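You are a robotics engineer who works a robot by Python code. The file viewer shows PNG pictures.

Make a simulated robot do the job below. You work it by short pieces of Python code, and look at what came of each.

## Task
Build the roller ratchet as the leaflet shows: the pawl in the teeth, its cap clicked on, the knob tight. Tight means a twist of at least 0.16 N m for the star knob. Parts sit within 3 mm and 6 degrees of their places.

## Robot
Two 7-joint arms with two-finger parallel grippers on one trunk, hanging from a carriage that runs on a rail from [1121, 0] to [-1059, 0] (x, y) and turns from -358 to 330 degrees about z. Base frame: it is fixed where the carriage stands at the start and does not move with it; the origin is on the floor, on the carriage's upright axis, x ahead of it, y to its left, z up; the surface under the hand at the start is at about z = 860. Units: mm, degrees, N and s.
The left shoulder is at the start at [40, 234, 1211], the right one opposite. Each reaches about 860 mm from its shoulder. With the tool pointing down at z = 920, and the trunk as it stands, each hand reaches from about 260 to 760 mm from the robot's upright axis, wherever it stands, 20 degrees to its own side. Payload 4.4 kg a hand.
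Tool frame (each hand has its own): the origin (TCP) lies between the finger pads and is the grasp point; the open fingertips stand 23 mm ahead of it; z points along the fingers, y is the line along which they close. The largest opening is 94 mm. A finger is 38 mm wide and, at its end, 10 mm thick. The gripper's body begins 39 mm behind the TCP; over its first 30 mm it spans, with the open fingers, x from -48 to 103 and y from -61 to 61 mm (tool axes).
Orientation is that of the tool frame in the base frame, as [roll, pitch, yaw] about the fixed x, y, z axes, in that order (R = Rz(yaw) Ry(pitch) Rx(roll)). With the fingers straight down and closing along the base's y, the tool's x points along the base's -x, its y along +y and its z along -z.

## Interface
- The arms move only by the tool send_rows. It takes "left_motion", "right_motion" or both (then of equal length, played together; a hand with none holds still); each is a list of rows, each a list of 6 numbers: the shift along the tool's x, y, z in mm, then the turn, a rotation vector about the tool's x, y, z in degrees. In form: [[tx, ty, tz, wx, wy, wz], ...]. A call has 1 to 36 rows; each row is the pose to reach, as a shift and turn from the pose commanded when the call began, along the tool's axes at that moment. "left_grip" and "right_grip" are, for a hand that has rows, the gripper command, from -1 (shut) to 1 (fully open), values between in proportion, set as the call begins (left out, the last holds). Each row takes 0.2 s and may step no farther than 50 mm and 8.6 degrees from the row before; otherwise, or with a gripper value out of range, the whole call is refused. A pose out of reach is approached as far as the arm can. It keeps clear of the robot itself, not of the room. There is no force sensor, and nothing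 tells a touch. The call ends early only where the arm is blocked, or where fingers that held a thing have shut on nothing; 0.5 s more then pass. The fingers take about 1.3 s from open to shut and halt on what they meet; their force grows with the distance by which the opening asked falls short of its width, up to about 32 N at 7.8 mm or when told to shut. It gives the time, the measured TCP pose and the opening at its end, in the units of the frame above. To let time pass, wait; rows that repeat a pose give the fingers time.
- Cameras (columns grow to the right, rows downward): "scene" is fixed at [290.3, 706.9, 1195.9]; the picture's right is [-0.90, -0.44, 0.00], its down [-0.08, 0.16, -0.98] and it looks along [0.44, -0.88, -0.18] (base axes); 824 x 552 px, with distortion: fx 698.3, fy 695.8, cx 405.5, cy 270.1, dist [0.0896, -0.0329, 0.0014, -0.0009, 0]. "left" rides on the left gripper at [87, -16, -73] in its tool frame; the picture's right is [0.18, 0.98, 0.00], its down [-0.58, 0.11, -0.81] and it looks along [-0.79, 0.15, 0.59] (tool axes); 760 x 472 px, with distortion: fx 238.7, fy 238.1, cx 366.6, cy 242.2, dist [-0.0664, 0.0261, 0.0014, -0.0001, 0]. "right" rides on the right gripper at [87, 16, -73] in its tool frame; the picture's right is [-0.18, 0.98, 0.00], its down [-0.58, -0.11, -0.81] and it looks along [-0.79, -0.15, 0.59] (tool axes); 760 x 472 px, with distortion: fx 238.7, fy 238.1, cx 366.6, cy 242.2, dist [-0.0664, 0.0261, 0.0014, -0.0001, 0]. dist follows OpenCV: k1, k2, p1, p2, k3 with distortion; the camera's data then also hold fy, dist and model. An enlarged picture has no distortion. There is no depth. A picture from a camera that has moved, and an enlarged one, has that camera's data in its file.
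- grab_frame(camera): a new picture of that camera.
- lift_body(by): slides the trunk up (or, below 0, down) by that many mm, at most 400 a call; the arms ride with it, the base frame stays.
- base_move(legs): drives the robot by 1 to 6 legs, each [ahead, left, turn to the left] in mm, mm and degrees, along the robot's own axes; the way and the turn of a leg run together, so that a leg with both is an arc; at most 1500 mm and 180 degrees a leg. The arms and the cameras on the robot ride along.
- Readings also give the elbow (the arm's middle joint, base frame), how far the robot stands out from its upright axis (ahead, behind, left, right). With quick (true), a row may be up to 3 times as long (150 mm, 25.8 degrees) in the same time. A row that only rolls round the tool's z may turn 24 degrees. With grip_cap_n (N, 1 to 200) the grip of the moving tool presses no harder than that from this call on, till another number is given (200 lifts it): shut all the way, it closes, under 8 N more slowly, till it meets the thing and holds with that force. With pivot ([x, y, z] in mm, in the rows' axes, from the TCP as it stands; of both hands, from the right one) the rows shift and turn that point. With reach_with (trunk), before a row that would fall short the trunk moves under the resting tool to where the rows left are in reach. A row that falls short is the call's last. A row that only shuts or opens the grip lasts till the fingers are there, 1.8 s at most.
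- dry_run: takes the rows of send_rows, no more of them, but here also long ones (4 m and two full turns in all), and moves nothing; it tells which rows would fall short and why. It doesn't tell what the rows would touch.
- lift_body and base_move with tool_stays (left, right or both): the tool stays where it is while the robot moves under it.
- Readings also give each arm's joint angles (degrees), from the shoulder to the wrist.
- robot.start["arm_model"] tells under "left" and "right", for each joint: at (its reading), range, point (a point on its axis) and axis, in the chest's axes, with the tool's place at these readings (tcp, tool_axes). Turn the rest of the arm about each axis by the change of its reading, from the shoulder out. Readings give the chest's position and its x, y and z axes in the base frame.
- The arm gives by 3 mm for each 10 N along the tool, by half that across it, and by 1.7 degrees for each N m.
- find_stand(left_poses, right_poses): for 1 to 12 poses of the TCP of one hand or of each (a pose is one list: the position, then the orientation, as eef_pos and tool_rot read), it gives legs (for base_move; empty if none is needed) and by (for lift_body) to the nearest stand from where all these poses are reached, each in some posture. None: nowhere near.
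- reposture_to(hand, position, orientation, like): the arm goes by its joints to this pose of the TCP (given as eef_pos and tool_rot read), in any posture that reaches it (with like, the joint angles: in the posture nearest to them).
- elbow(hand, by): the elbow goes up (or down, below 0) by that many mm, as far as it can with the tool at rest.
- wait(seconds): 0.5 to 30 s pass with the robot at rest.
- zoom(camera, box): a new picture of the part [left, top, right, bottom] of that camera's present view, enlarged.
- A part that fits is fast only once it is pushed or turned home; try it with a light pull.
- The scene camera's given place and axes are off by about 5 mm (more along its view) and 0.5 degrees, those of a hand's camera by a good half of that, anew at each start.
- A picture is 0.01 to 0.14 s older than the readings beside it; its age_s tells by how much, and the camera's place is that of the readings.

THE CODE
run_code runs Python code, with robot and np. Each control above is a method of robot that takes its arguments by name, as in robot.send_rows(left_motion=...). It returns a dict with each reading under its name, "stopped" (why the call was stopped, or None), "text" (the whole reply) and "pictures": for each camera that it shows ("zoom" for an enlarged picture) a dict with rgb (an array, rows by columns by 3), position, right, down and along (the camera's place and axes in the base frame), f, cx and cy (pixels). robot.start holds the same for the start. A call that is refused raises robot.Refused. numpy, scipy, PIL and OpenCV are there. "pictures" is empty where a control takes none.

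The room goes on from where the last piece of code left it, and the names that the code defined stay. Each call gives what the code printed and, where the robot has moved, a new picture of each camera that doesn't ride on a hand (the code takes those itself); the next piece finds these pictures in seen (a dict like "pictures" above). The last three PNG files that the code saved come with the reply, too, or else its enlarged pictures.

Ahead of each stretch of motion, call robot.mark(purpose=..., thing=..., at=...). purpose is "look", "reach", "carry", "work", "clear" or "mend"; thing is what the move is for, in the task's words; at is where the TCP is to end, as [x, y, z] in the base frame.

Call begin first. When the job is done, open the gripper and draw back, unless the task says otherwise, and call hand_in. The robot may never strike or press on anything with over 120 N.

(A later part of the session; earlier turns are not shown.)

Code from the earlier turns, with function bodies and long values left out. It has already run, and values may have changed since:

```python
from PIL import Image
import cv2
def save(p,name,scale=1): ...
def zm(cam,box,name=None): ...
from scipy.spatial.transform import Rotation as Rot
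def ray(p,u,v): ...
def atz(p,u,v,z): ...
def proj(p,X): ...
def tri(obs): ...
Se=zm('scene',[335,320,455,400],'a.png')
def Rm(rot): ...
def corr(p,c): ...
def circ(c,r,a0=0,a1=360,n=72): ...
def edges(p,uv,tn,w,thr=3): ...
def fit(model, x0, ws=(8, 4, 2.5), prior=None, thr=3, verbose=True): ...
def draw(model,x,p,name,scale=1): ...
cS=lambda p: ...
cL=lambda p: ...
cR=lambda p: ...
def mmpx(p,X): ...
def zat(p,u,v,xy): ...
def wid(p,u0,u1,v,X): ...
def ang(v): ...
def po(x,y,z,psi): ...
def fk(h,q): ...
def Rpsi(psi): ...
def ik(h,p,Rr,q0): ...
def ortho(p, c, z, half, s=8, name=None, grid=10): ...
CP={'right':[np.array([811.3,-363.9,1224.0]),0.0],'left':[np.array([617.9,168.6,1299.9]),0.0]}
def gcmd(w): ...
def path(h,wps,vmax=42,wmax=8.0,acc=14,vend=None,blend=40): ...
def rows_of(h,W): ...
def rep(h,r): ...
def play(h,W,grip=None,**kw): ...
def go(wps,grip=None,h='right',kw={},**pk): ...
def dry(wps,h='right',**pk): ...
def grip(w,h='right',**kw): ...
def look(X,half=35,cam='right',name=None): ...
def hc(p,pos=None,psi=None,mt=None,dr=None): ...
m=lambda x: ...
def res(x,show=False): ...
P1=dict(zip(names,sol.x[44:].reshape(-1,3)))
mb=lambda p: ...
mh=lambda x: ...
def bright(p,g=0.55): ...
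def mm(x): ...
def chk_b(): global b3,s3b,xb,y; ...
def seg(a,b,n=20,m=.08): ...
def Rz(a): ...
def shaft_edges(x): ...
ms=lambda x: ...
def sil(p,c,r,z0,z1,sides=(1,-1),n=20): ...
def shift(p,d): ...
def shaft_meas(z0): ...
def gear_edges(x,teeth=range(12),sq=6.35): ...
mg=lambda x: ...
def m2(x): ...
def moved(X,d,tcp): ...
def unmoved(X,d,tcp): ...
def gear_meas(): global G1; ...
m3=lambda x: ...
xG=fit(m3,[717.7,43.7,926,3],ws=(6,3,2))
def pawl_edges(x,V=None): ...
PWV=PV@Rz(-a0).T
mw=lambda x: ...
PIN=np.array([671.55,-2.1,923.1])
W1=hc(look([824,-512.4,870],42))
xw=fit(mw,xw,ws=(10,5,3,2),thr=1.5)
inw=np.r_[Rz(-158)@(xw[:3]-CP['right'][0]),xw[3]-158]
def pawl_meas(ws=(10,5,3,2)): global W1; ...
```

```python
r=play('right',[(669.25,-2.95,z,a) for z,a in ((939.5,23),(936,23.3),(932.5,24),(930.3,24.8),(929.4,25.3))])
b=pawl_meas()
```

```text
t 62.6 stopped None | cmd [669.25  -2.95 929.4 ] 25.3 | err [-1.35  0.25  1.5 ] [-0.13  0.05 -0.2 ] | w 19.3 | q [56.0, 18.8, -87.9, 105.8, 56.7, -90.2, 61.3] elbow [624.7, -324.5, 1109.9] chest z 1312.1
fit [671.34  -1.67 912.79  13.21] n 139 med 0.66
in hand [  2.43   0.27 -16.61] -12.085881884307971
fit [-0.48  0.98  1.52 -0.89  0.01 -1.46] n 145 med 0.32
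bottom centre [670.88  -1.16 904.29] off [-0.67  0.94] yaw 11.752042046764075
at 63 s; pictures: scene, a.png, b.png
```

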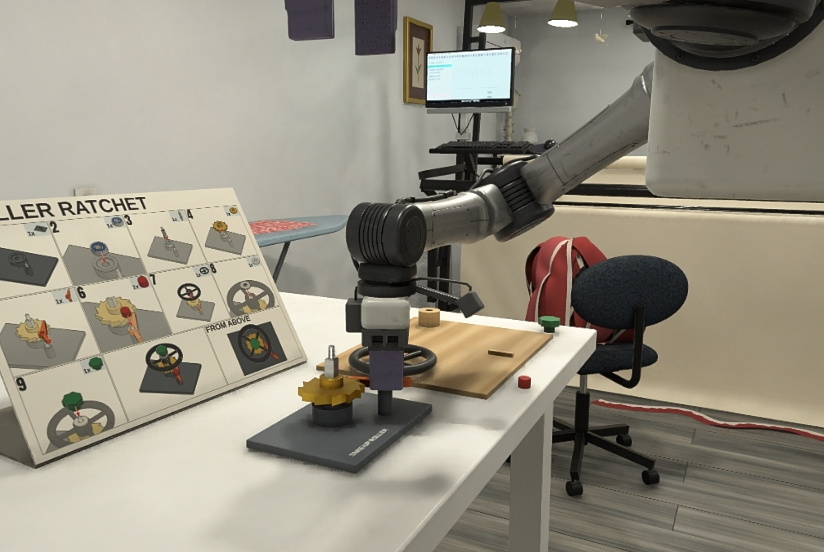

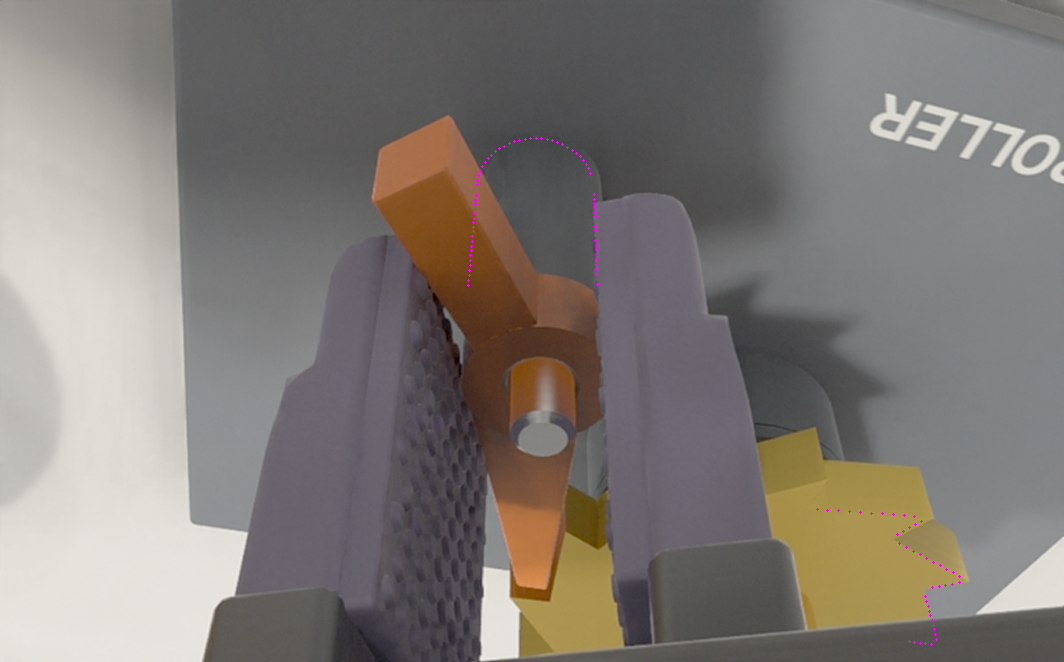

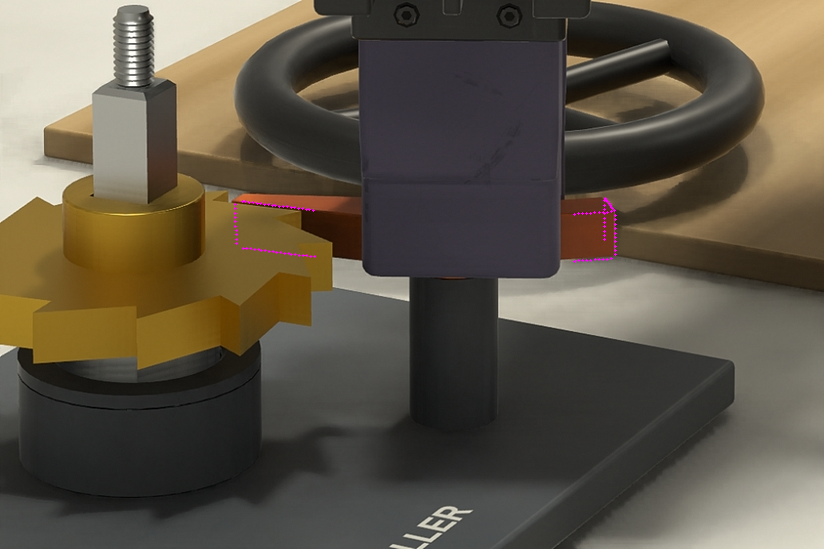

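```python
robot.mark(purpose='clear',thing='pawl',at=[669.25,-2.95,929.4])
r=grip(30)
wp=[(669.25,-2.95,1005,25.3),(558.8,-204.3,960,-45),(558.8,-204.3,906,-45)]
t=dry(wp,blend=[40,35],vend=10,acc=10)
if 'every row' in t:
    robot.mark(purpose='reach',thing='cap',at=[558.8,-204.3,887])
    r=go(wp,blend=[40,35],vend=10,acc=10)
    K1=hc(look([558.3,-203.7,868],30,name='a.png'));s8=look([690,20,915],40,'scene','b.png');l8=cL(look([700,25,915],50,'left','c.png'));sk=look([558.3,-203.7,880],30,'scene')
```

```text
t 63.3 stopped None | cmd [669.25  -2.95 929.4 ] 25.3 | err [-1.35  0.25  1.5 ] [-0.13  0.05 -0.2 ] | w 30.1 | q [56.0, 18.8, -87.9, 105.8, 56.7, -90.2, 61.3] elbow [624.7, -324.5, 1109.9] chest z 1312.0
15 rows: every row is in reach
t 66.8 stopped None | cmd [ 558.8 -204.3  906. ] -45.0 | err [-1.1 -0.6  0.5] [-0.28 -0.14 -0.  ] | w 30.1 | q [34.4, 53.0, -78.5, 132.4, 43.1, -86.8, 122.4] elbow [465.7, -515.2, 1108.8] chest z 1312.4
at 67 s; pictures: scene, a.png, b.png, c.png
```

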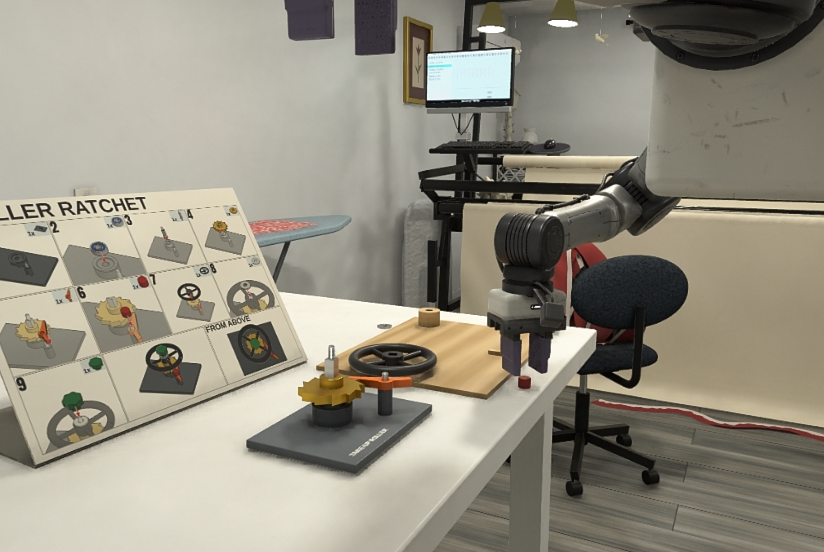

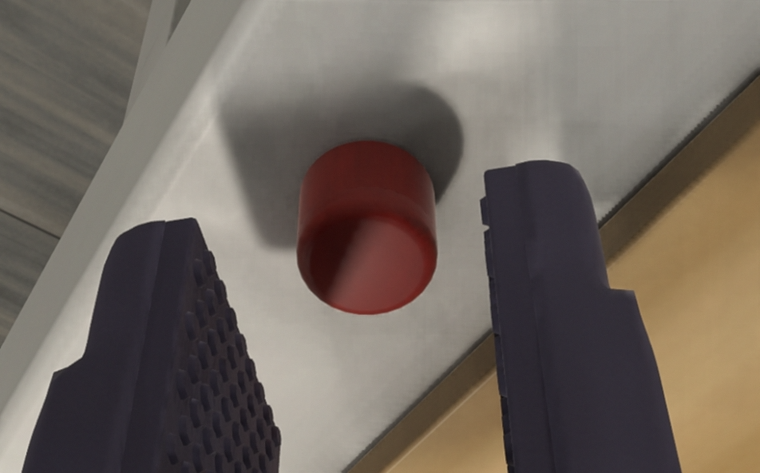

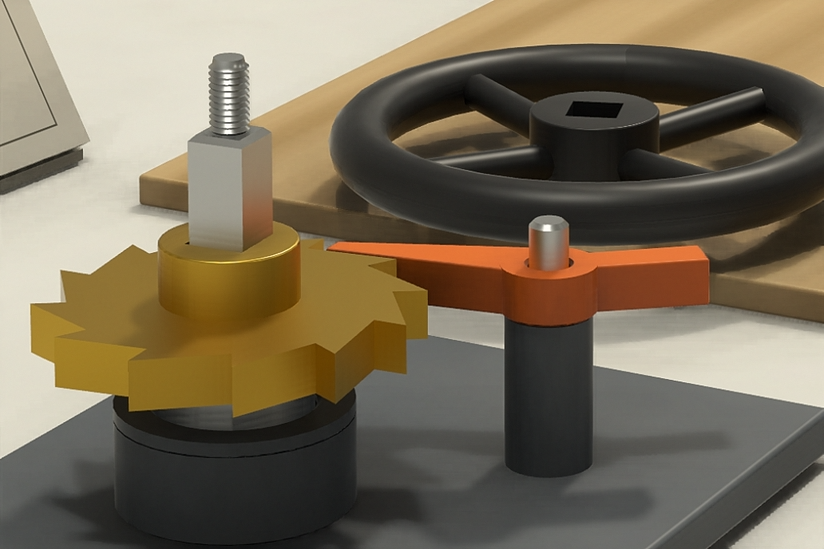

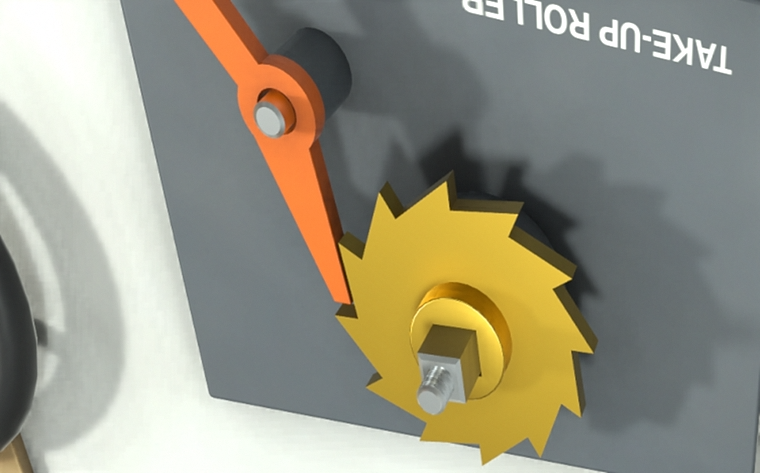

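```python
xPW=fit(lambda x:[(l8,X) for X in pawl_edges([x[0],x[1],914,x[2]])],[*PIN[:2],13],ws=(4,2))
def azim(p,c): return ang(p['position'][:2]-np.array(c[:2]))
def cap_edges(p,c,top=(8.5,12.6),sides=(1,-1),span=70):
    a=azim(p,c);c=np.array(c[:3])
    return sil(p,c,9,c[2]+1,c[2]+10,sides,12)+[(p,circ(c,9,a-span,a+span,30))]+([(p,circ(c+[0,0,top[1]],top[0],a+130,a+230,20))] if top else [])
mk=lambda x:cap_edges(K1,x,(8.5,x[3]))
xk=fit(mk,[*atz(K1,367,268,873)[:2],860,12.6],ws=(10,5,3,2),thr=2);draw(mk,xk,K1,'a.png')
xk=fit(mk,xk,ws=(3,2),thr=2,prior=lambda x:[(x[2]-859.9)/.3]*8)
assert np.linalg.norm(xk[:2]-[558.8,-204.3])<3
r=go([(xk[0],xk[1],887,-45)],acc=8);r=grip(0)
K1=hc(look([558.3,-203.7,868],25));TOPZ=xk[3]
mk=lambda x:cap_edges(K1,x,(8.5,TOPZ),(),50)
xk=fit(mk,xk[:3],ws=(10,5,3,2),thr=2,prior=lambda x:[(x[2]-859.9)/.3]*8);draw(mk,xk,K1,'b.png');ink=xk-CP['right'][0];print(ink)
```

```text
fit [671.47  -2.3   12.93] n 128 med 0.25
fit [ 559.08 -204.96  857.63   13.69] n 74 med 0.25
fit [ 558.23 -203.81  859.88   13.04] n 82 med 0.08
t 67.6 stopped None | cmd [ 558.23 -203.81  887.  ] -45.0 | err [-0.33 -0.59  4.9 ] [-0.14 -0.42  0.  ] | w 30.0 | q [33.0, 52.3, -79.1, 130.4, 41.2, -85.1, 121.8] elbow [462.2, -510.3, 1103.9] chest z 1312.8
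t 68.4 stopped None | cmd [ 558.23 -203.81  887.  ] -45.0 | err [0.87 2.01 3.8 ] [-0.14 -0.42  0.2 ] | w 17.1 | q [33.1, 52.2, -79.0, 130.3, 41.2, -85.1, 121.6] elbow [460.5, -511.2, 1102.6] chest z 1312.6
fit [ 556.54 -202.27  859.9 ] n 19 med 0.08
[ -1.69   1.54 -27.1 ]
at 68 s; pictures: scene, a.png, b.png
```

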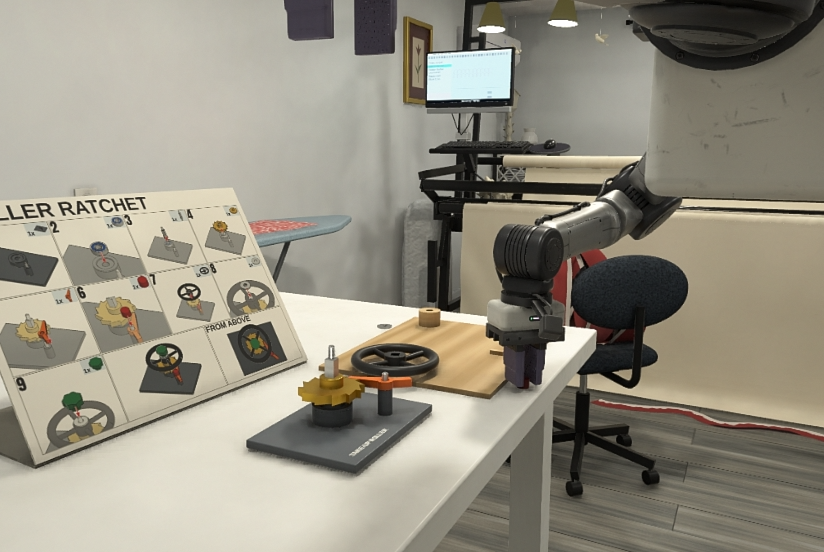

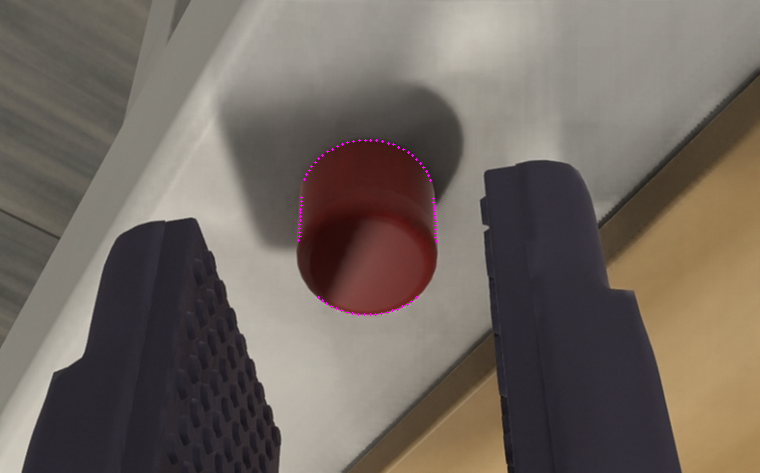

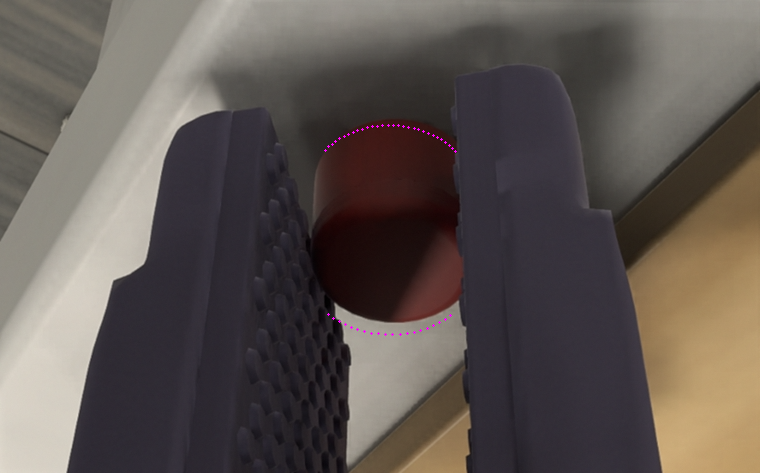

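```python
sk=look([565,-203.7,875],30,'scene','a.png')
Se2=zm('scene',[335,320,455,400],'b.png')
Kf=robot.grab_frame(camera='right')['pictures']['right'];save(Kf,'c.png')
```

```text
at 68 s; pictures: a.png, b.png, c.png
```

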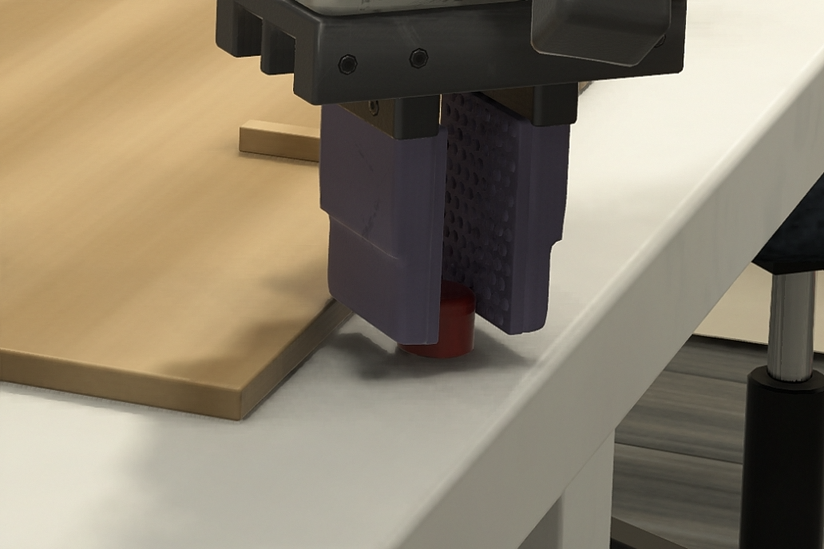

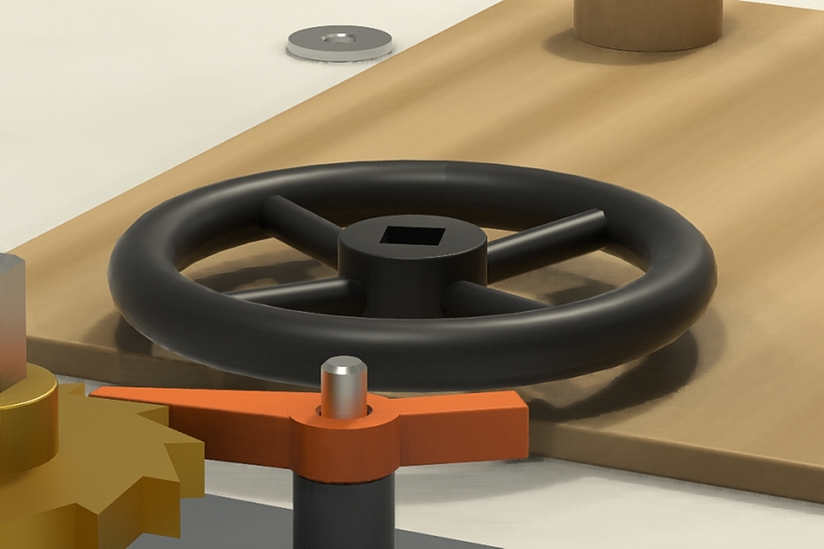

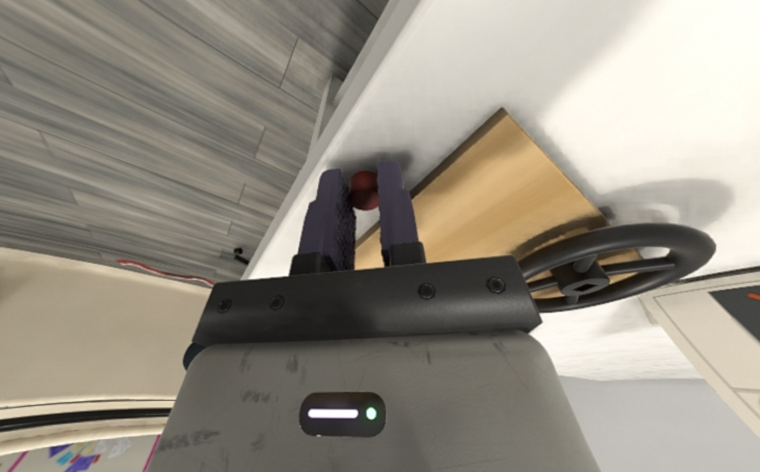

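```python
robot.mark(purpose='carry',thing='cap',at=[671,-1.5,945])
r=go([(558.23,-203.81,965,-45),(671,-1.4,995,-45),(671,-1.4,959,-45)],blend=[45,30],vend=8,acc=10)
K1=bright(hc(look([*PIN[:2],925],30)));save(K1,'a.png');sk=look([*PIN[:2],928],25,'scene','b.png')
```

```text
t 71.5 stopped None | cmd [671.   -1.4 959. ] -45.0 | err [-0.3  1.   0.6] [-0.35 -0.07 -0.  ] | w 17.0 | q [51.8, 17.9, -79.0, 108.2, 54.7, -98.8, 129.0] elbow [610.6, -318.5, 1090.9] chest z 1312.5
at 71 s; pictures: scene, a.png, b.png
```

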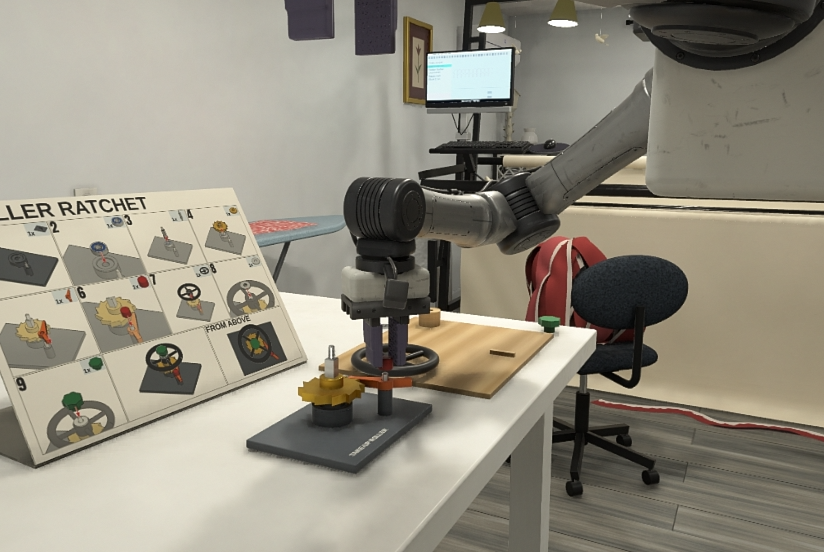

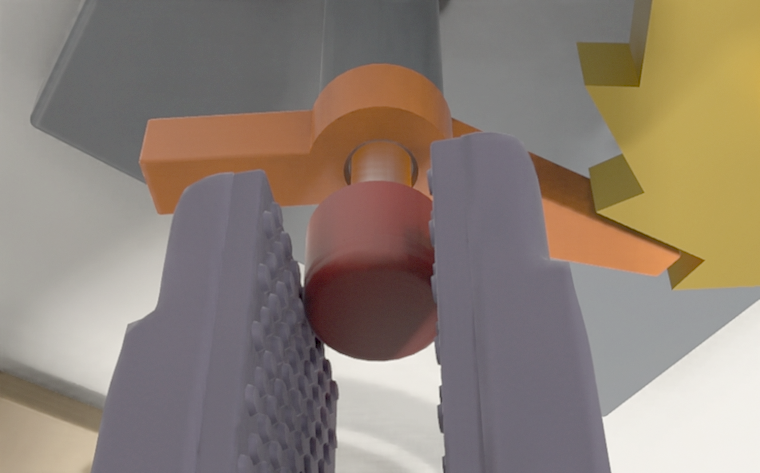

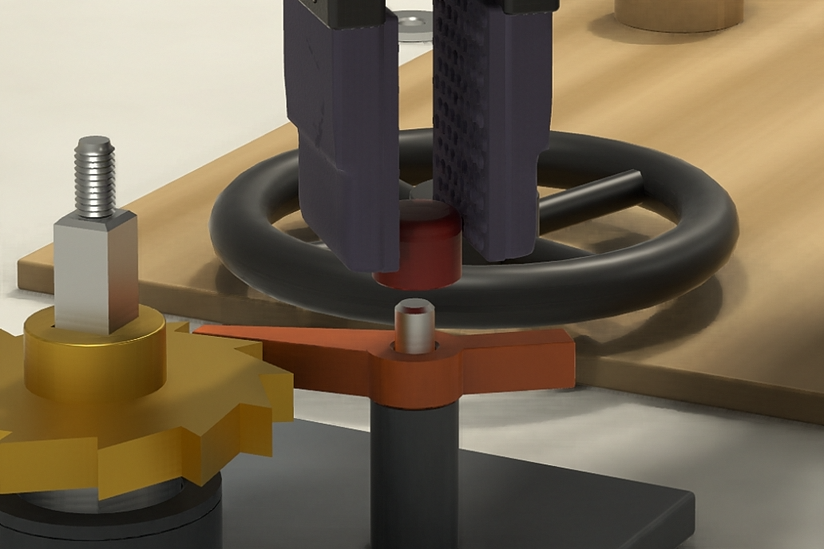

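```python
def cap_meas(c0,d0=(0.5,-0.7,0),pin=True):
    tcp,psi=CP['right']
    K=bright(hc(look([*PIN[:2],922],30)));s=bright(look([*PIN[:2],928],25,'scene'));a=azim(K,PIN)
    ps=fit(lambda x:sil(s,[PIN[0]+.9*x[0],PIN[1]+.44*x[0]],9,880,900),[0],ws=(3,2),verbose=False)[0];s=shift(s,-ps*np.array([.9,.44,0]))
    ST=gear_edges(xG,teeth=range(7,9),sq=0)[:3]+[circ([*xPW[:2],z],10,a-60,a+60,30) for z in (904,914)]+[q[1] for q in sil(K,PIN,9,880,893)]
    if pin: ST+=[q[1] for q in sil(K,PIN,4,912.5,915,n=8)]
    m=lambda x:[(K,X-x[3:6]) for X in ST]+cap_edges(K,x[:3]-x[3:6],(8.5,TOPZ),(1,),55)+cap_edges(s,x[:3],None,(1,),80)
    x=fit(m,[*c0,*d0],ws=(9,5,3,2),thr=1.5);draw(m,x,K,'a.png',1.3);draw(m,x,s,'b.png',1.3)
    print('ps',round(ps,2),'cap bottom',x[:3],'off',x[:2]-PIN[:2],'in hand',x[:3]-x[3:6]-tcp);return x
xc=cap_meas([671,-2.1,928])
```

```text
fit [670.75  -1.89 928.82  -0.25  -0.56   0.83] n 239 med 0.32
ps 0.1 cap bottom [670.75  -1.89 928.82] off [-0.8   0.21] in hand [  0.     0.07 -31.01]
at 71 s; pictures: a.png, b.png
```

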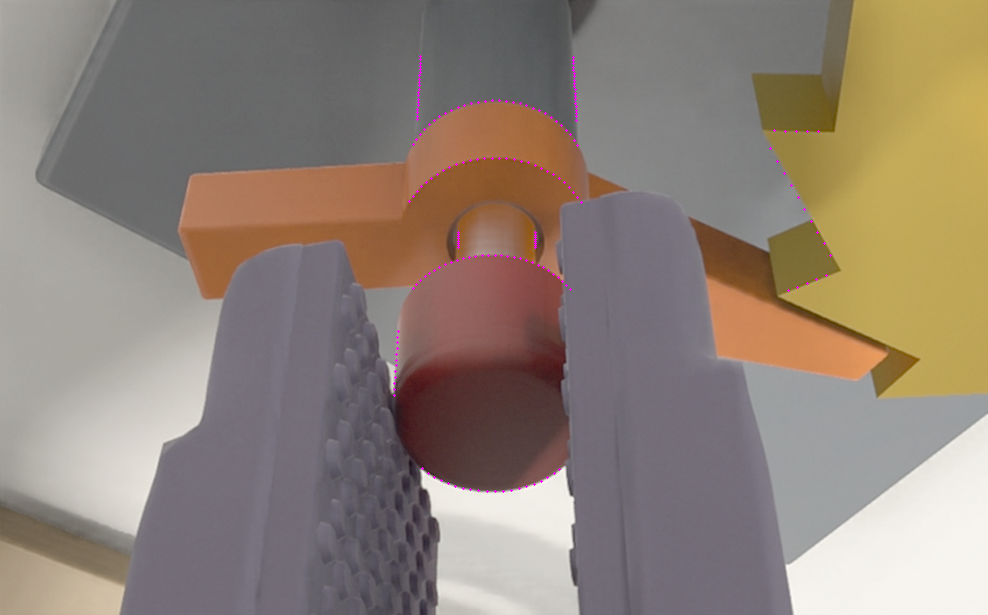

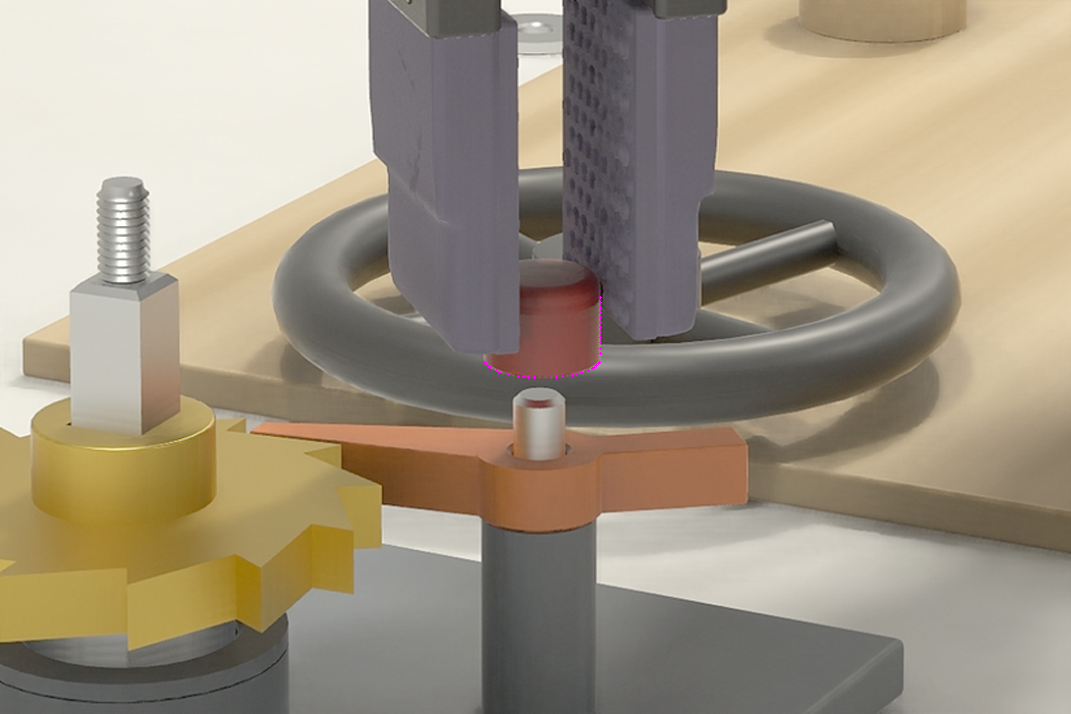

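```python
robot.mark(purpose='work',thing='cap',at=[671.5,-1.6,945])
r=play('right',[(671.5,-1.6,z,-45) for z in (957.3,955,952.8,950.5)])
xc=cap_meas([671.5,-2.1,919.8],pin=False)
```

```text
t 72.7 stopped None | cmd [671.5  -1.6 950.5] -45.0 | err [-1.   1.   0.8] [-0.35 -0.07 -0.  ] | w 17.0 | q [51.2, 17.9, -79.5, 107.4, 53.9, -98.0, 128.5] elbow [608.2, -322.7, 1088.9] chest z 1312.5
fit [671.27  -2.42 920.33  -0.19  -0.94   0.84] n 219 med 0.27
ps 0.1 cap bottom [671.27  -2.42 920.33] off [-0.28 -0.32] in hand [ -0.04   0.11 -31.01]
at 73 s; pictures: scene, a.png, b.png
```

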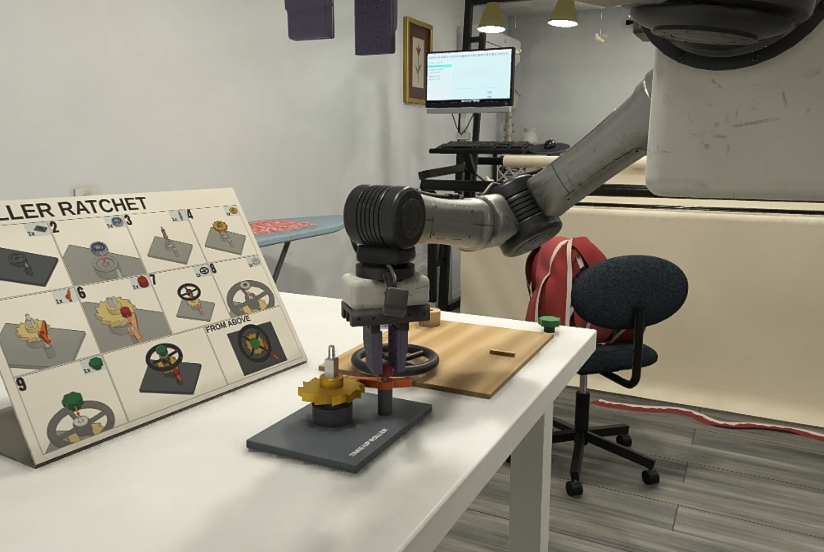

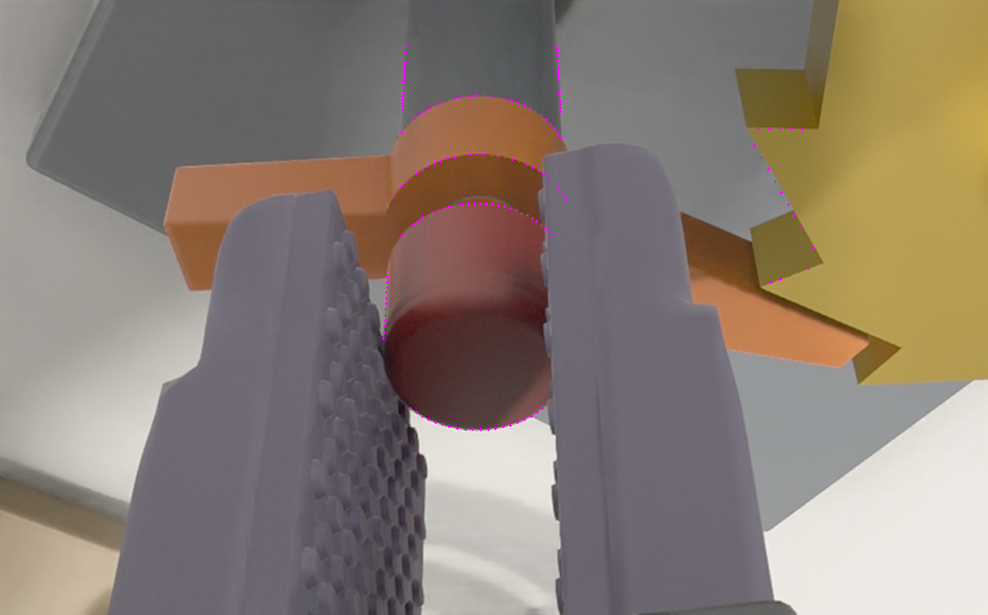

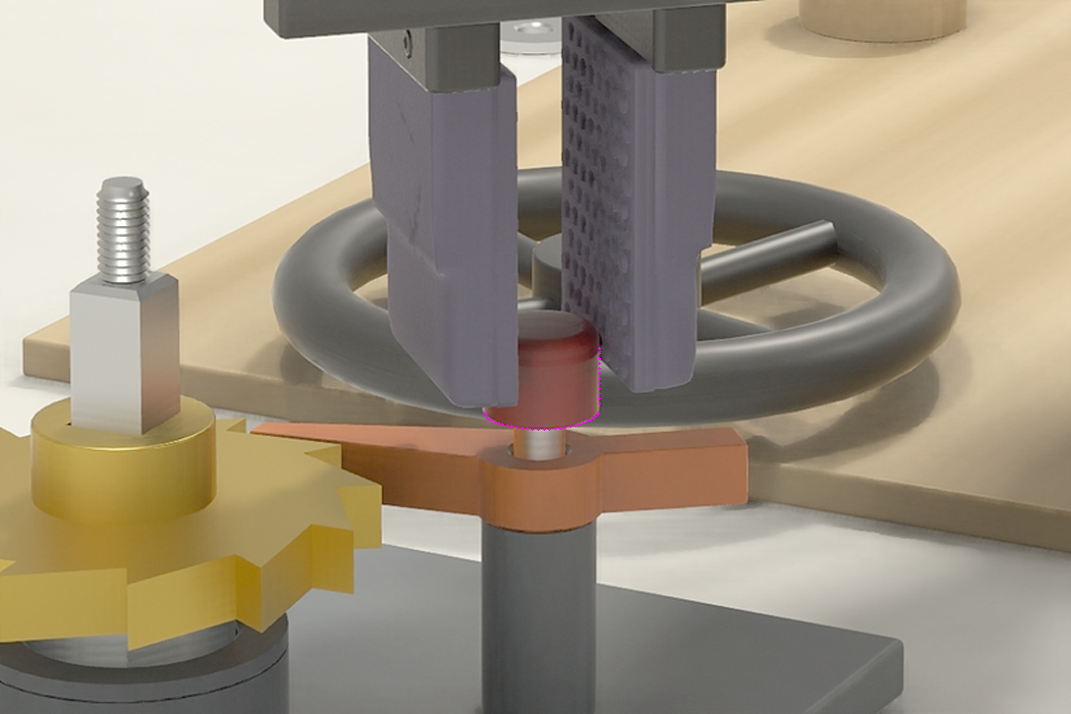

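```python
r=play('right',[(671.6,-1.4,z,-45) for z in (948.3,946,943.8,941.6,939.6,938)])
xc=cap_meas([671.5,-2.1,914.7],(0,-.8,7),pin=False)
```

```text
t 74.0 stopped None | cmd [671.6  -1.4 938. ] -45.0 | err [-0.9  1.   6.9] [-0.28  0.14  0.1 ] | w 17.0 | q [50.8, 17.8, -79.6, 106.6, 53.5, -97.4, 127.9] elbow [608.4, -320.8, 1086.2] chest z 1312.8
fit [671.82  -2.81 913.44   0.19  -1.25   6.83] n 215 med 0.46
ps 0.1 cap bottom [671.82  -2.81 913.44] off [ 0.27 -0.71] in hand [  0.03  -0.16 -31.39]
at 74 s; pictures: scene, a.png, b.png
```

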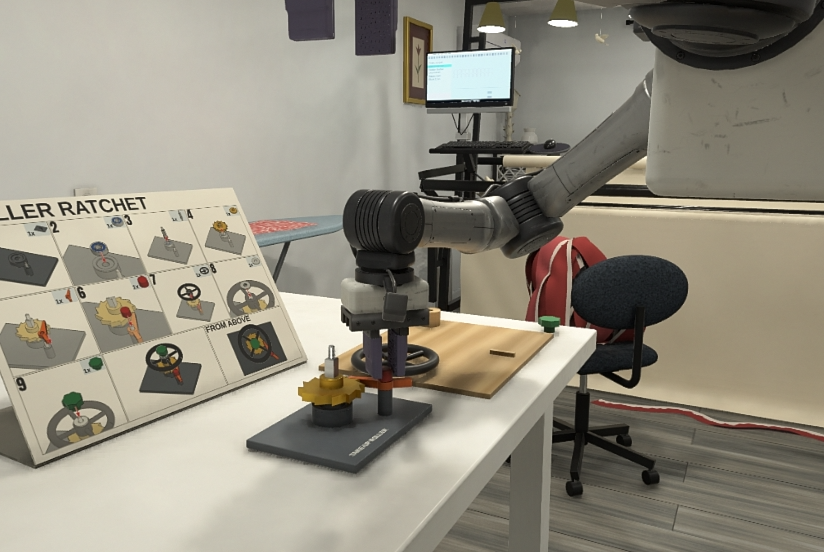

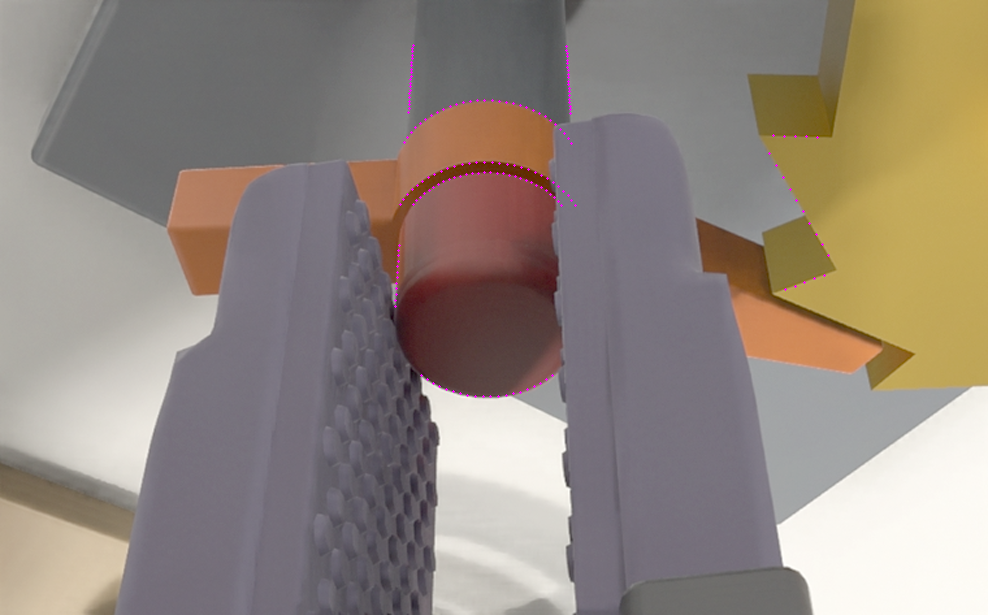

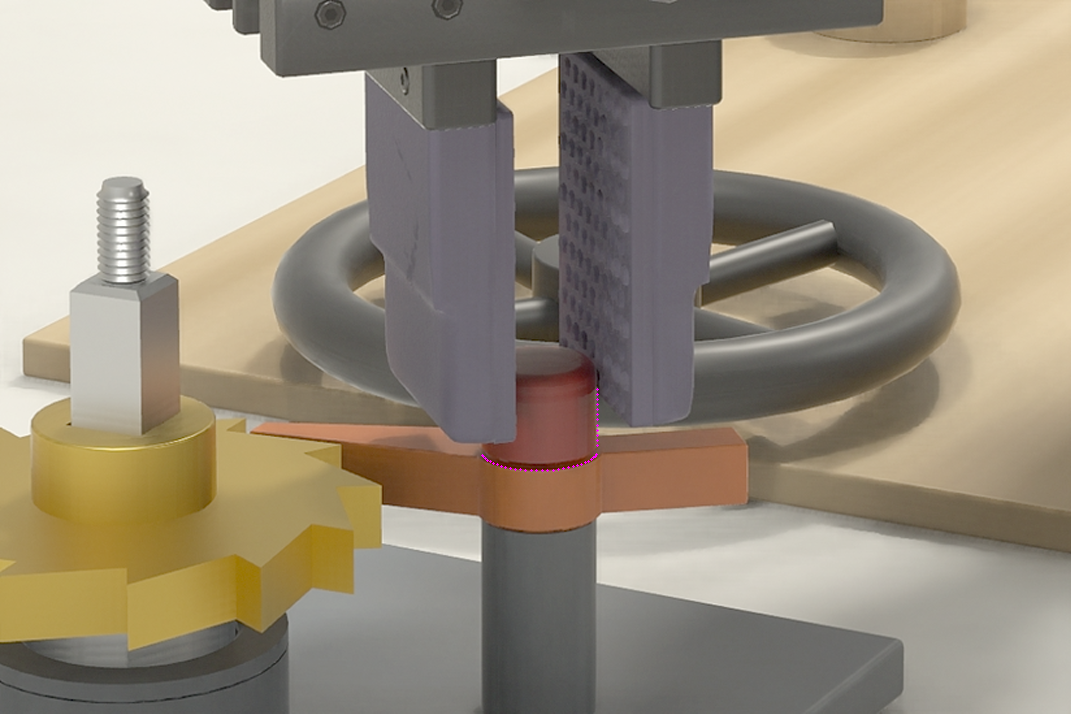

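```python
Kp=look([*PIN[:2],922],20);sp=look([*PIN[:2],915],25,'scene')
r=play('right',[(671.6,-1.4,z,-45) for z in (941.5,944.5,946.2)])
Kq=look([*PIN[:2],922],20);sq=look([*PIN[:2],915],25,'scene')
def crop(p,X,hw,hh,sc):
    u,v=proj(p,X)[0].astype(int);return cv2.resize(bright(p)['rgb'][max(v-hh,0):v+hh,max(u-hw,0):u+hw],None,fx=sc,fy=sc,interpolation=cv2.INTER_CUBIC)
Image.fromarray(np.hstack([crop(p,[*PIN[:2],920],90,100,3) for p in (sp,sq)])).save('a.png');save(bright(Kq),'b.png');save(bright(Kp),'c.png')
```

```text
t 74.8 stopped None | cmd [671.6  -1.4 946.2] -45.0 | err [-1.   1.  -1.3] [-0.21 -0.07 -0.1 ] | w 17.0 | q [50.7, 17.9, -79.6, 106.9, 53.3, -97.5, 128.1] elbow [606.7, -321.0, 1085.6] chest z 1312.3
at 75 s; pictures: scene, a.png, b.png, c.png
```

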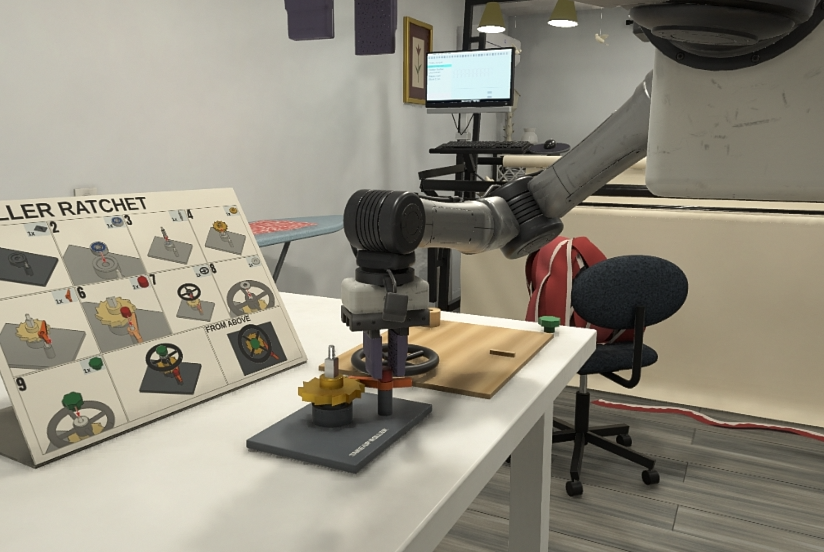

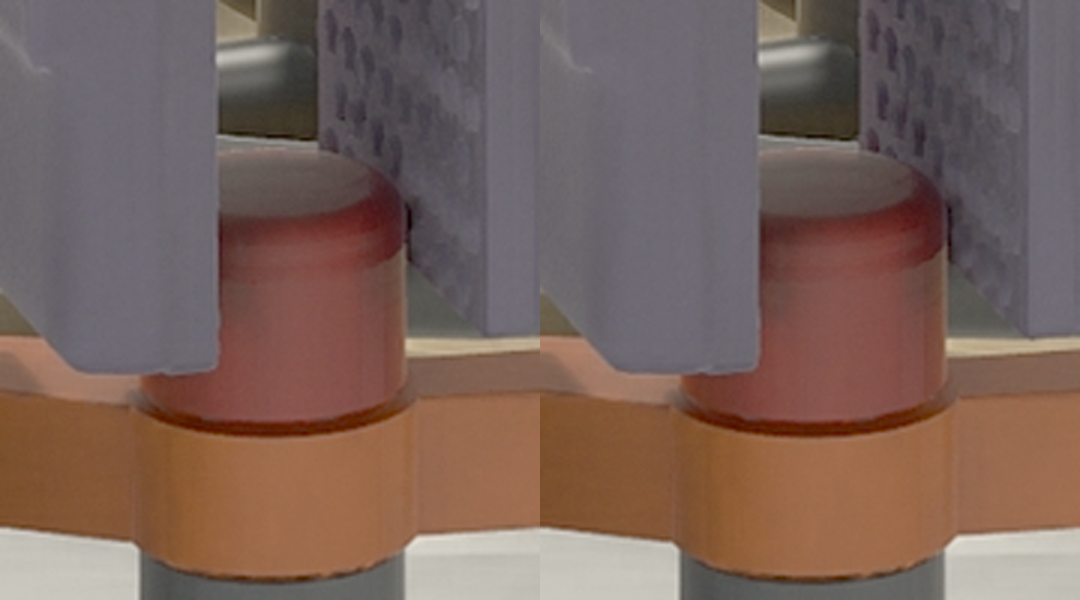

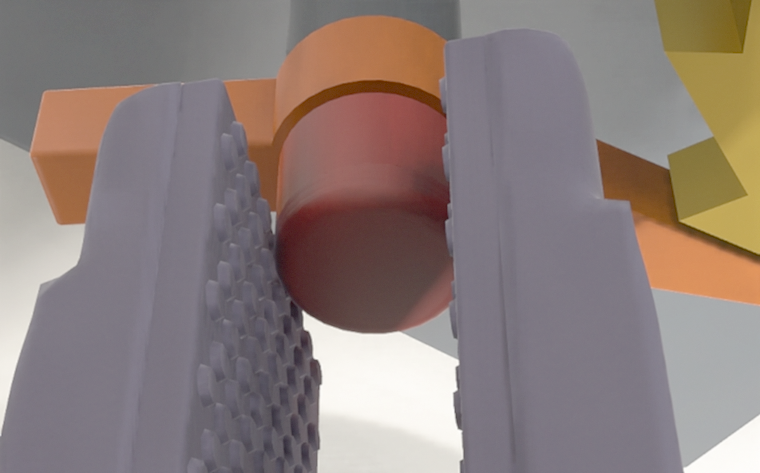

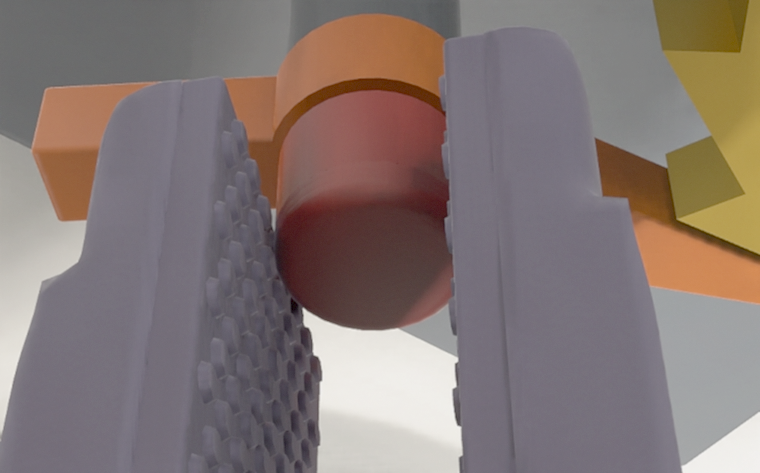

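```python
se2=cS(Se2);hw=atz(se2,413,236,890);print(hw,atz(cS(Se),397,235,890))
hwc=P1['hw'][:2]+hw[:2]-atz(cS(Se),397,235,890)[:2];print(hwc)
robot.mark(purpose='clear',thing='cap',at=[671.6,-1.4,946.2])
r=grip(42)
robot.mark(purpose='reach',thing='handwheel',at=[*hwc,909.3])
r=go([(671.6,-1.4,985,-45),(*hwc,975,19.5),(*hwc,924,19.5)],blend=[30,35],vend=10,acc=12)
V1=bright(hc(look([*hwc,885],55)));save(V1,'a.png');sv=bright(look([*hwc,890],50,'scene'));save(sv,'b.png');l8=cL(look([700,25,915],50,'left','c.png'));s8=look([705,30,930],40,'scene')
```

```text
[ 743.79 -169.28  890.  ] [ 747.17 -168.36  890.  ]
[ 743.8  -169.28]
t 75.8 stopped None | cmd [671.6  -1.4 946.2] -45.0 | err [-0.5 -0.2 -0.2] [-0.   -0.14  0.  ] | w 42.0 | q [50.7, 18.0, -79.4, 107.1, 53.4, -97.4, 128.0] elbow [606.3, -325.4, 1085.5] chest z 1312.6
t 78.8 stopped None | cmd [ 743.8  -169.28  924.  ] 19.5 | err [-1.9   0.38 -0.6 ] [0.09 0.03 0.1 ] | w 42.0 | q [58.4, 39.3, -85.3, 103.4, 62.6, -80.7, 45.8] elbow [582.9, -446.0, 1153.3] chest z 1312.6
at 79 s; pictures: scene, a.png, b.png, c.png
```

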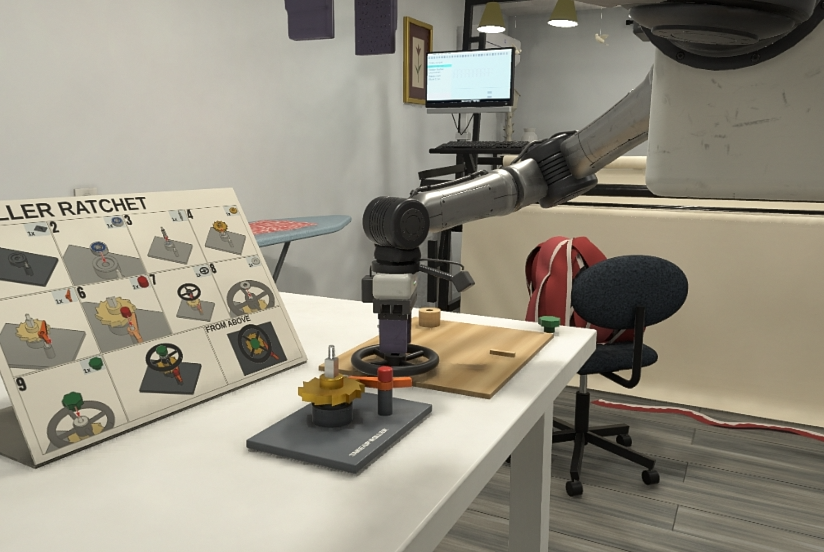

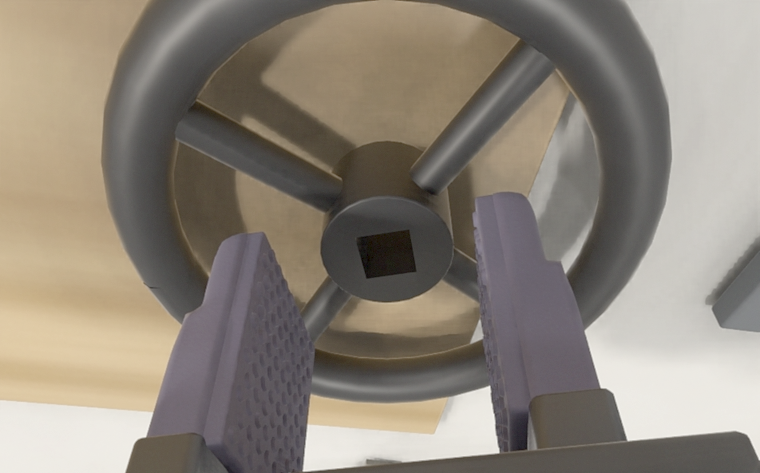

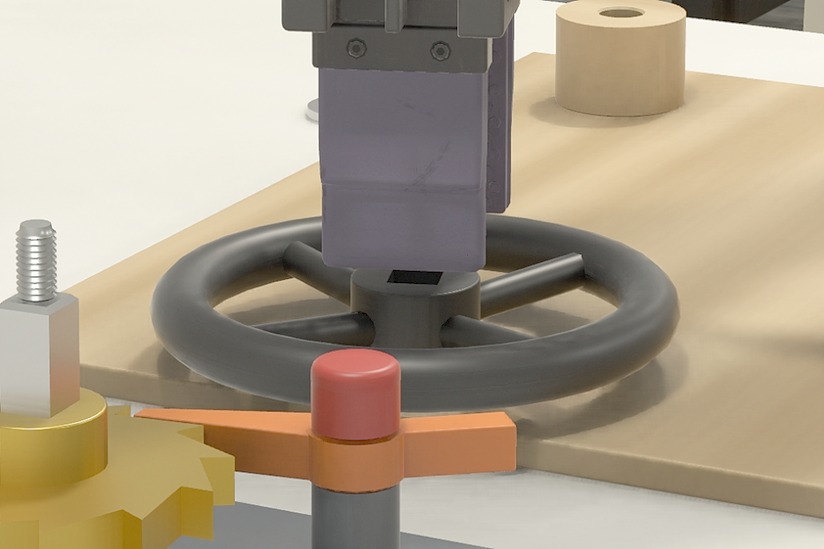

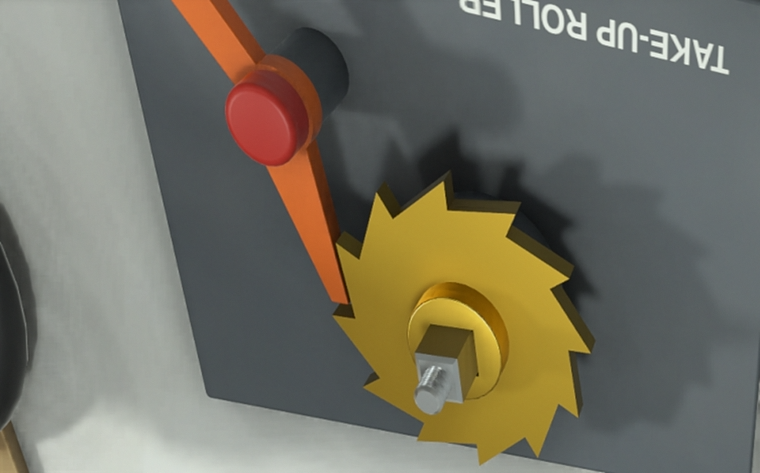

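```python
def cylsil(p,a,b,rho,n=14):
    a,b=np.array(a,float),np.array(b,float);u=(b-a)/np.linalg.norm(b-a);w=p['position']-a;w-=u*(w@u);D=np.linalg.norm(w);w/=D;t=np.cross(u,w);c=rho/D
    return [(p,seg(a+o,b+o,n,0)) for o in (rho*(c*w+s*np.sqrt(1-c*c)*t) for s in (1,-1))]
def hw_T(x):
    R=Rz(x[3])
    if len(x)>4: R=Rot.from_rotvec(np.radians([x[4],x[5],0])).as_matrix()@R
    return lambda X:np.array(x[:3])+np.asarray(X,float)@R.T
def hw_edges(p,x,sp,spokes,rr=(24,46),square=True,arc=(0,360)):
    T=hw_T(x);sq=6.35;C=[(sq,sq,0),(-sq,sq,0),(-sq,-sq,0),(sq,-sq,0)]
    L=[(p,T(seg(C[i],C[(i+1)%4],12,.12))) for i in range(4)] if square else []
    if arc: L+=[(p,T(circ([0,0,0],16,*arc,n=50)))]
    for a in spokes:
        f=lambda r:T([r*np.cos(np.radians(a)),r*np.sin(np.radians(a)),sp[0]+sp[1]*(r-16)])
        L+=cylsil(p,f(rr[0]),f(rr[1]),sp[2])
    return L
c=atz(V1,387,255,890);print(c)
xv=fit(lambda x:hw_edges(V1,x,None,[]),[*c,19.5],ws=(5,3,2),thr=1.5)
seb=bright(se2)
mv=lambda x:hw_edges(V1,x[:4],x[4:7],[135,225])+hw_edges(seb,[*x[7:10],x[3]],x[4:7],[225,315])
xv=fit(mv,[*xv,-10,.12,4.5,*hw],ws=(8,5,3,2),thr=1.5,prior=lambda x:[(x[9]-890)/.1]*5);draw(mv,xv,V1,'a.png');draw(mv,xv,seb,'b.png');SP=xv[4:7]
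print('spoke top at r=27',890+SP[0]+SP[1]*11+SP[2])
R=Rpsi(19.5);print(proj(sv,[CP['right'][0]+R@np.array(v) for v in [(18.5,22,23),(18.5,-22,23)]]))
```

```text
[ 744.67 -168.32  890.  ]
fit [ 744.75 -168.46  889.72   19.17] n 98 med 0.27
fit [ 745.05 -168.42  889.28   19.16  -10.33    0.08    4.35  744.12 -169.55  890.  ] n 311 med 0.27
spoke top at r=27 884.8547971898347
[[479.66 262.98]
 [500.66 212.09]]
at 79 s; pictures: a.png, b.png
```

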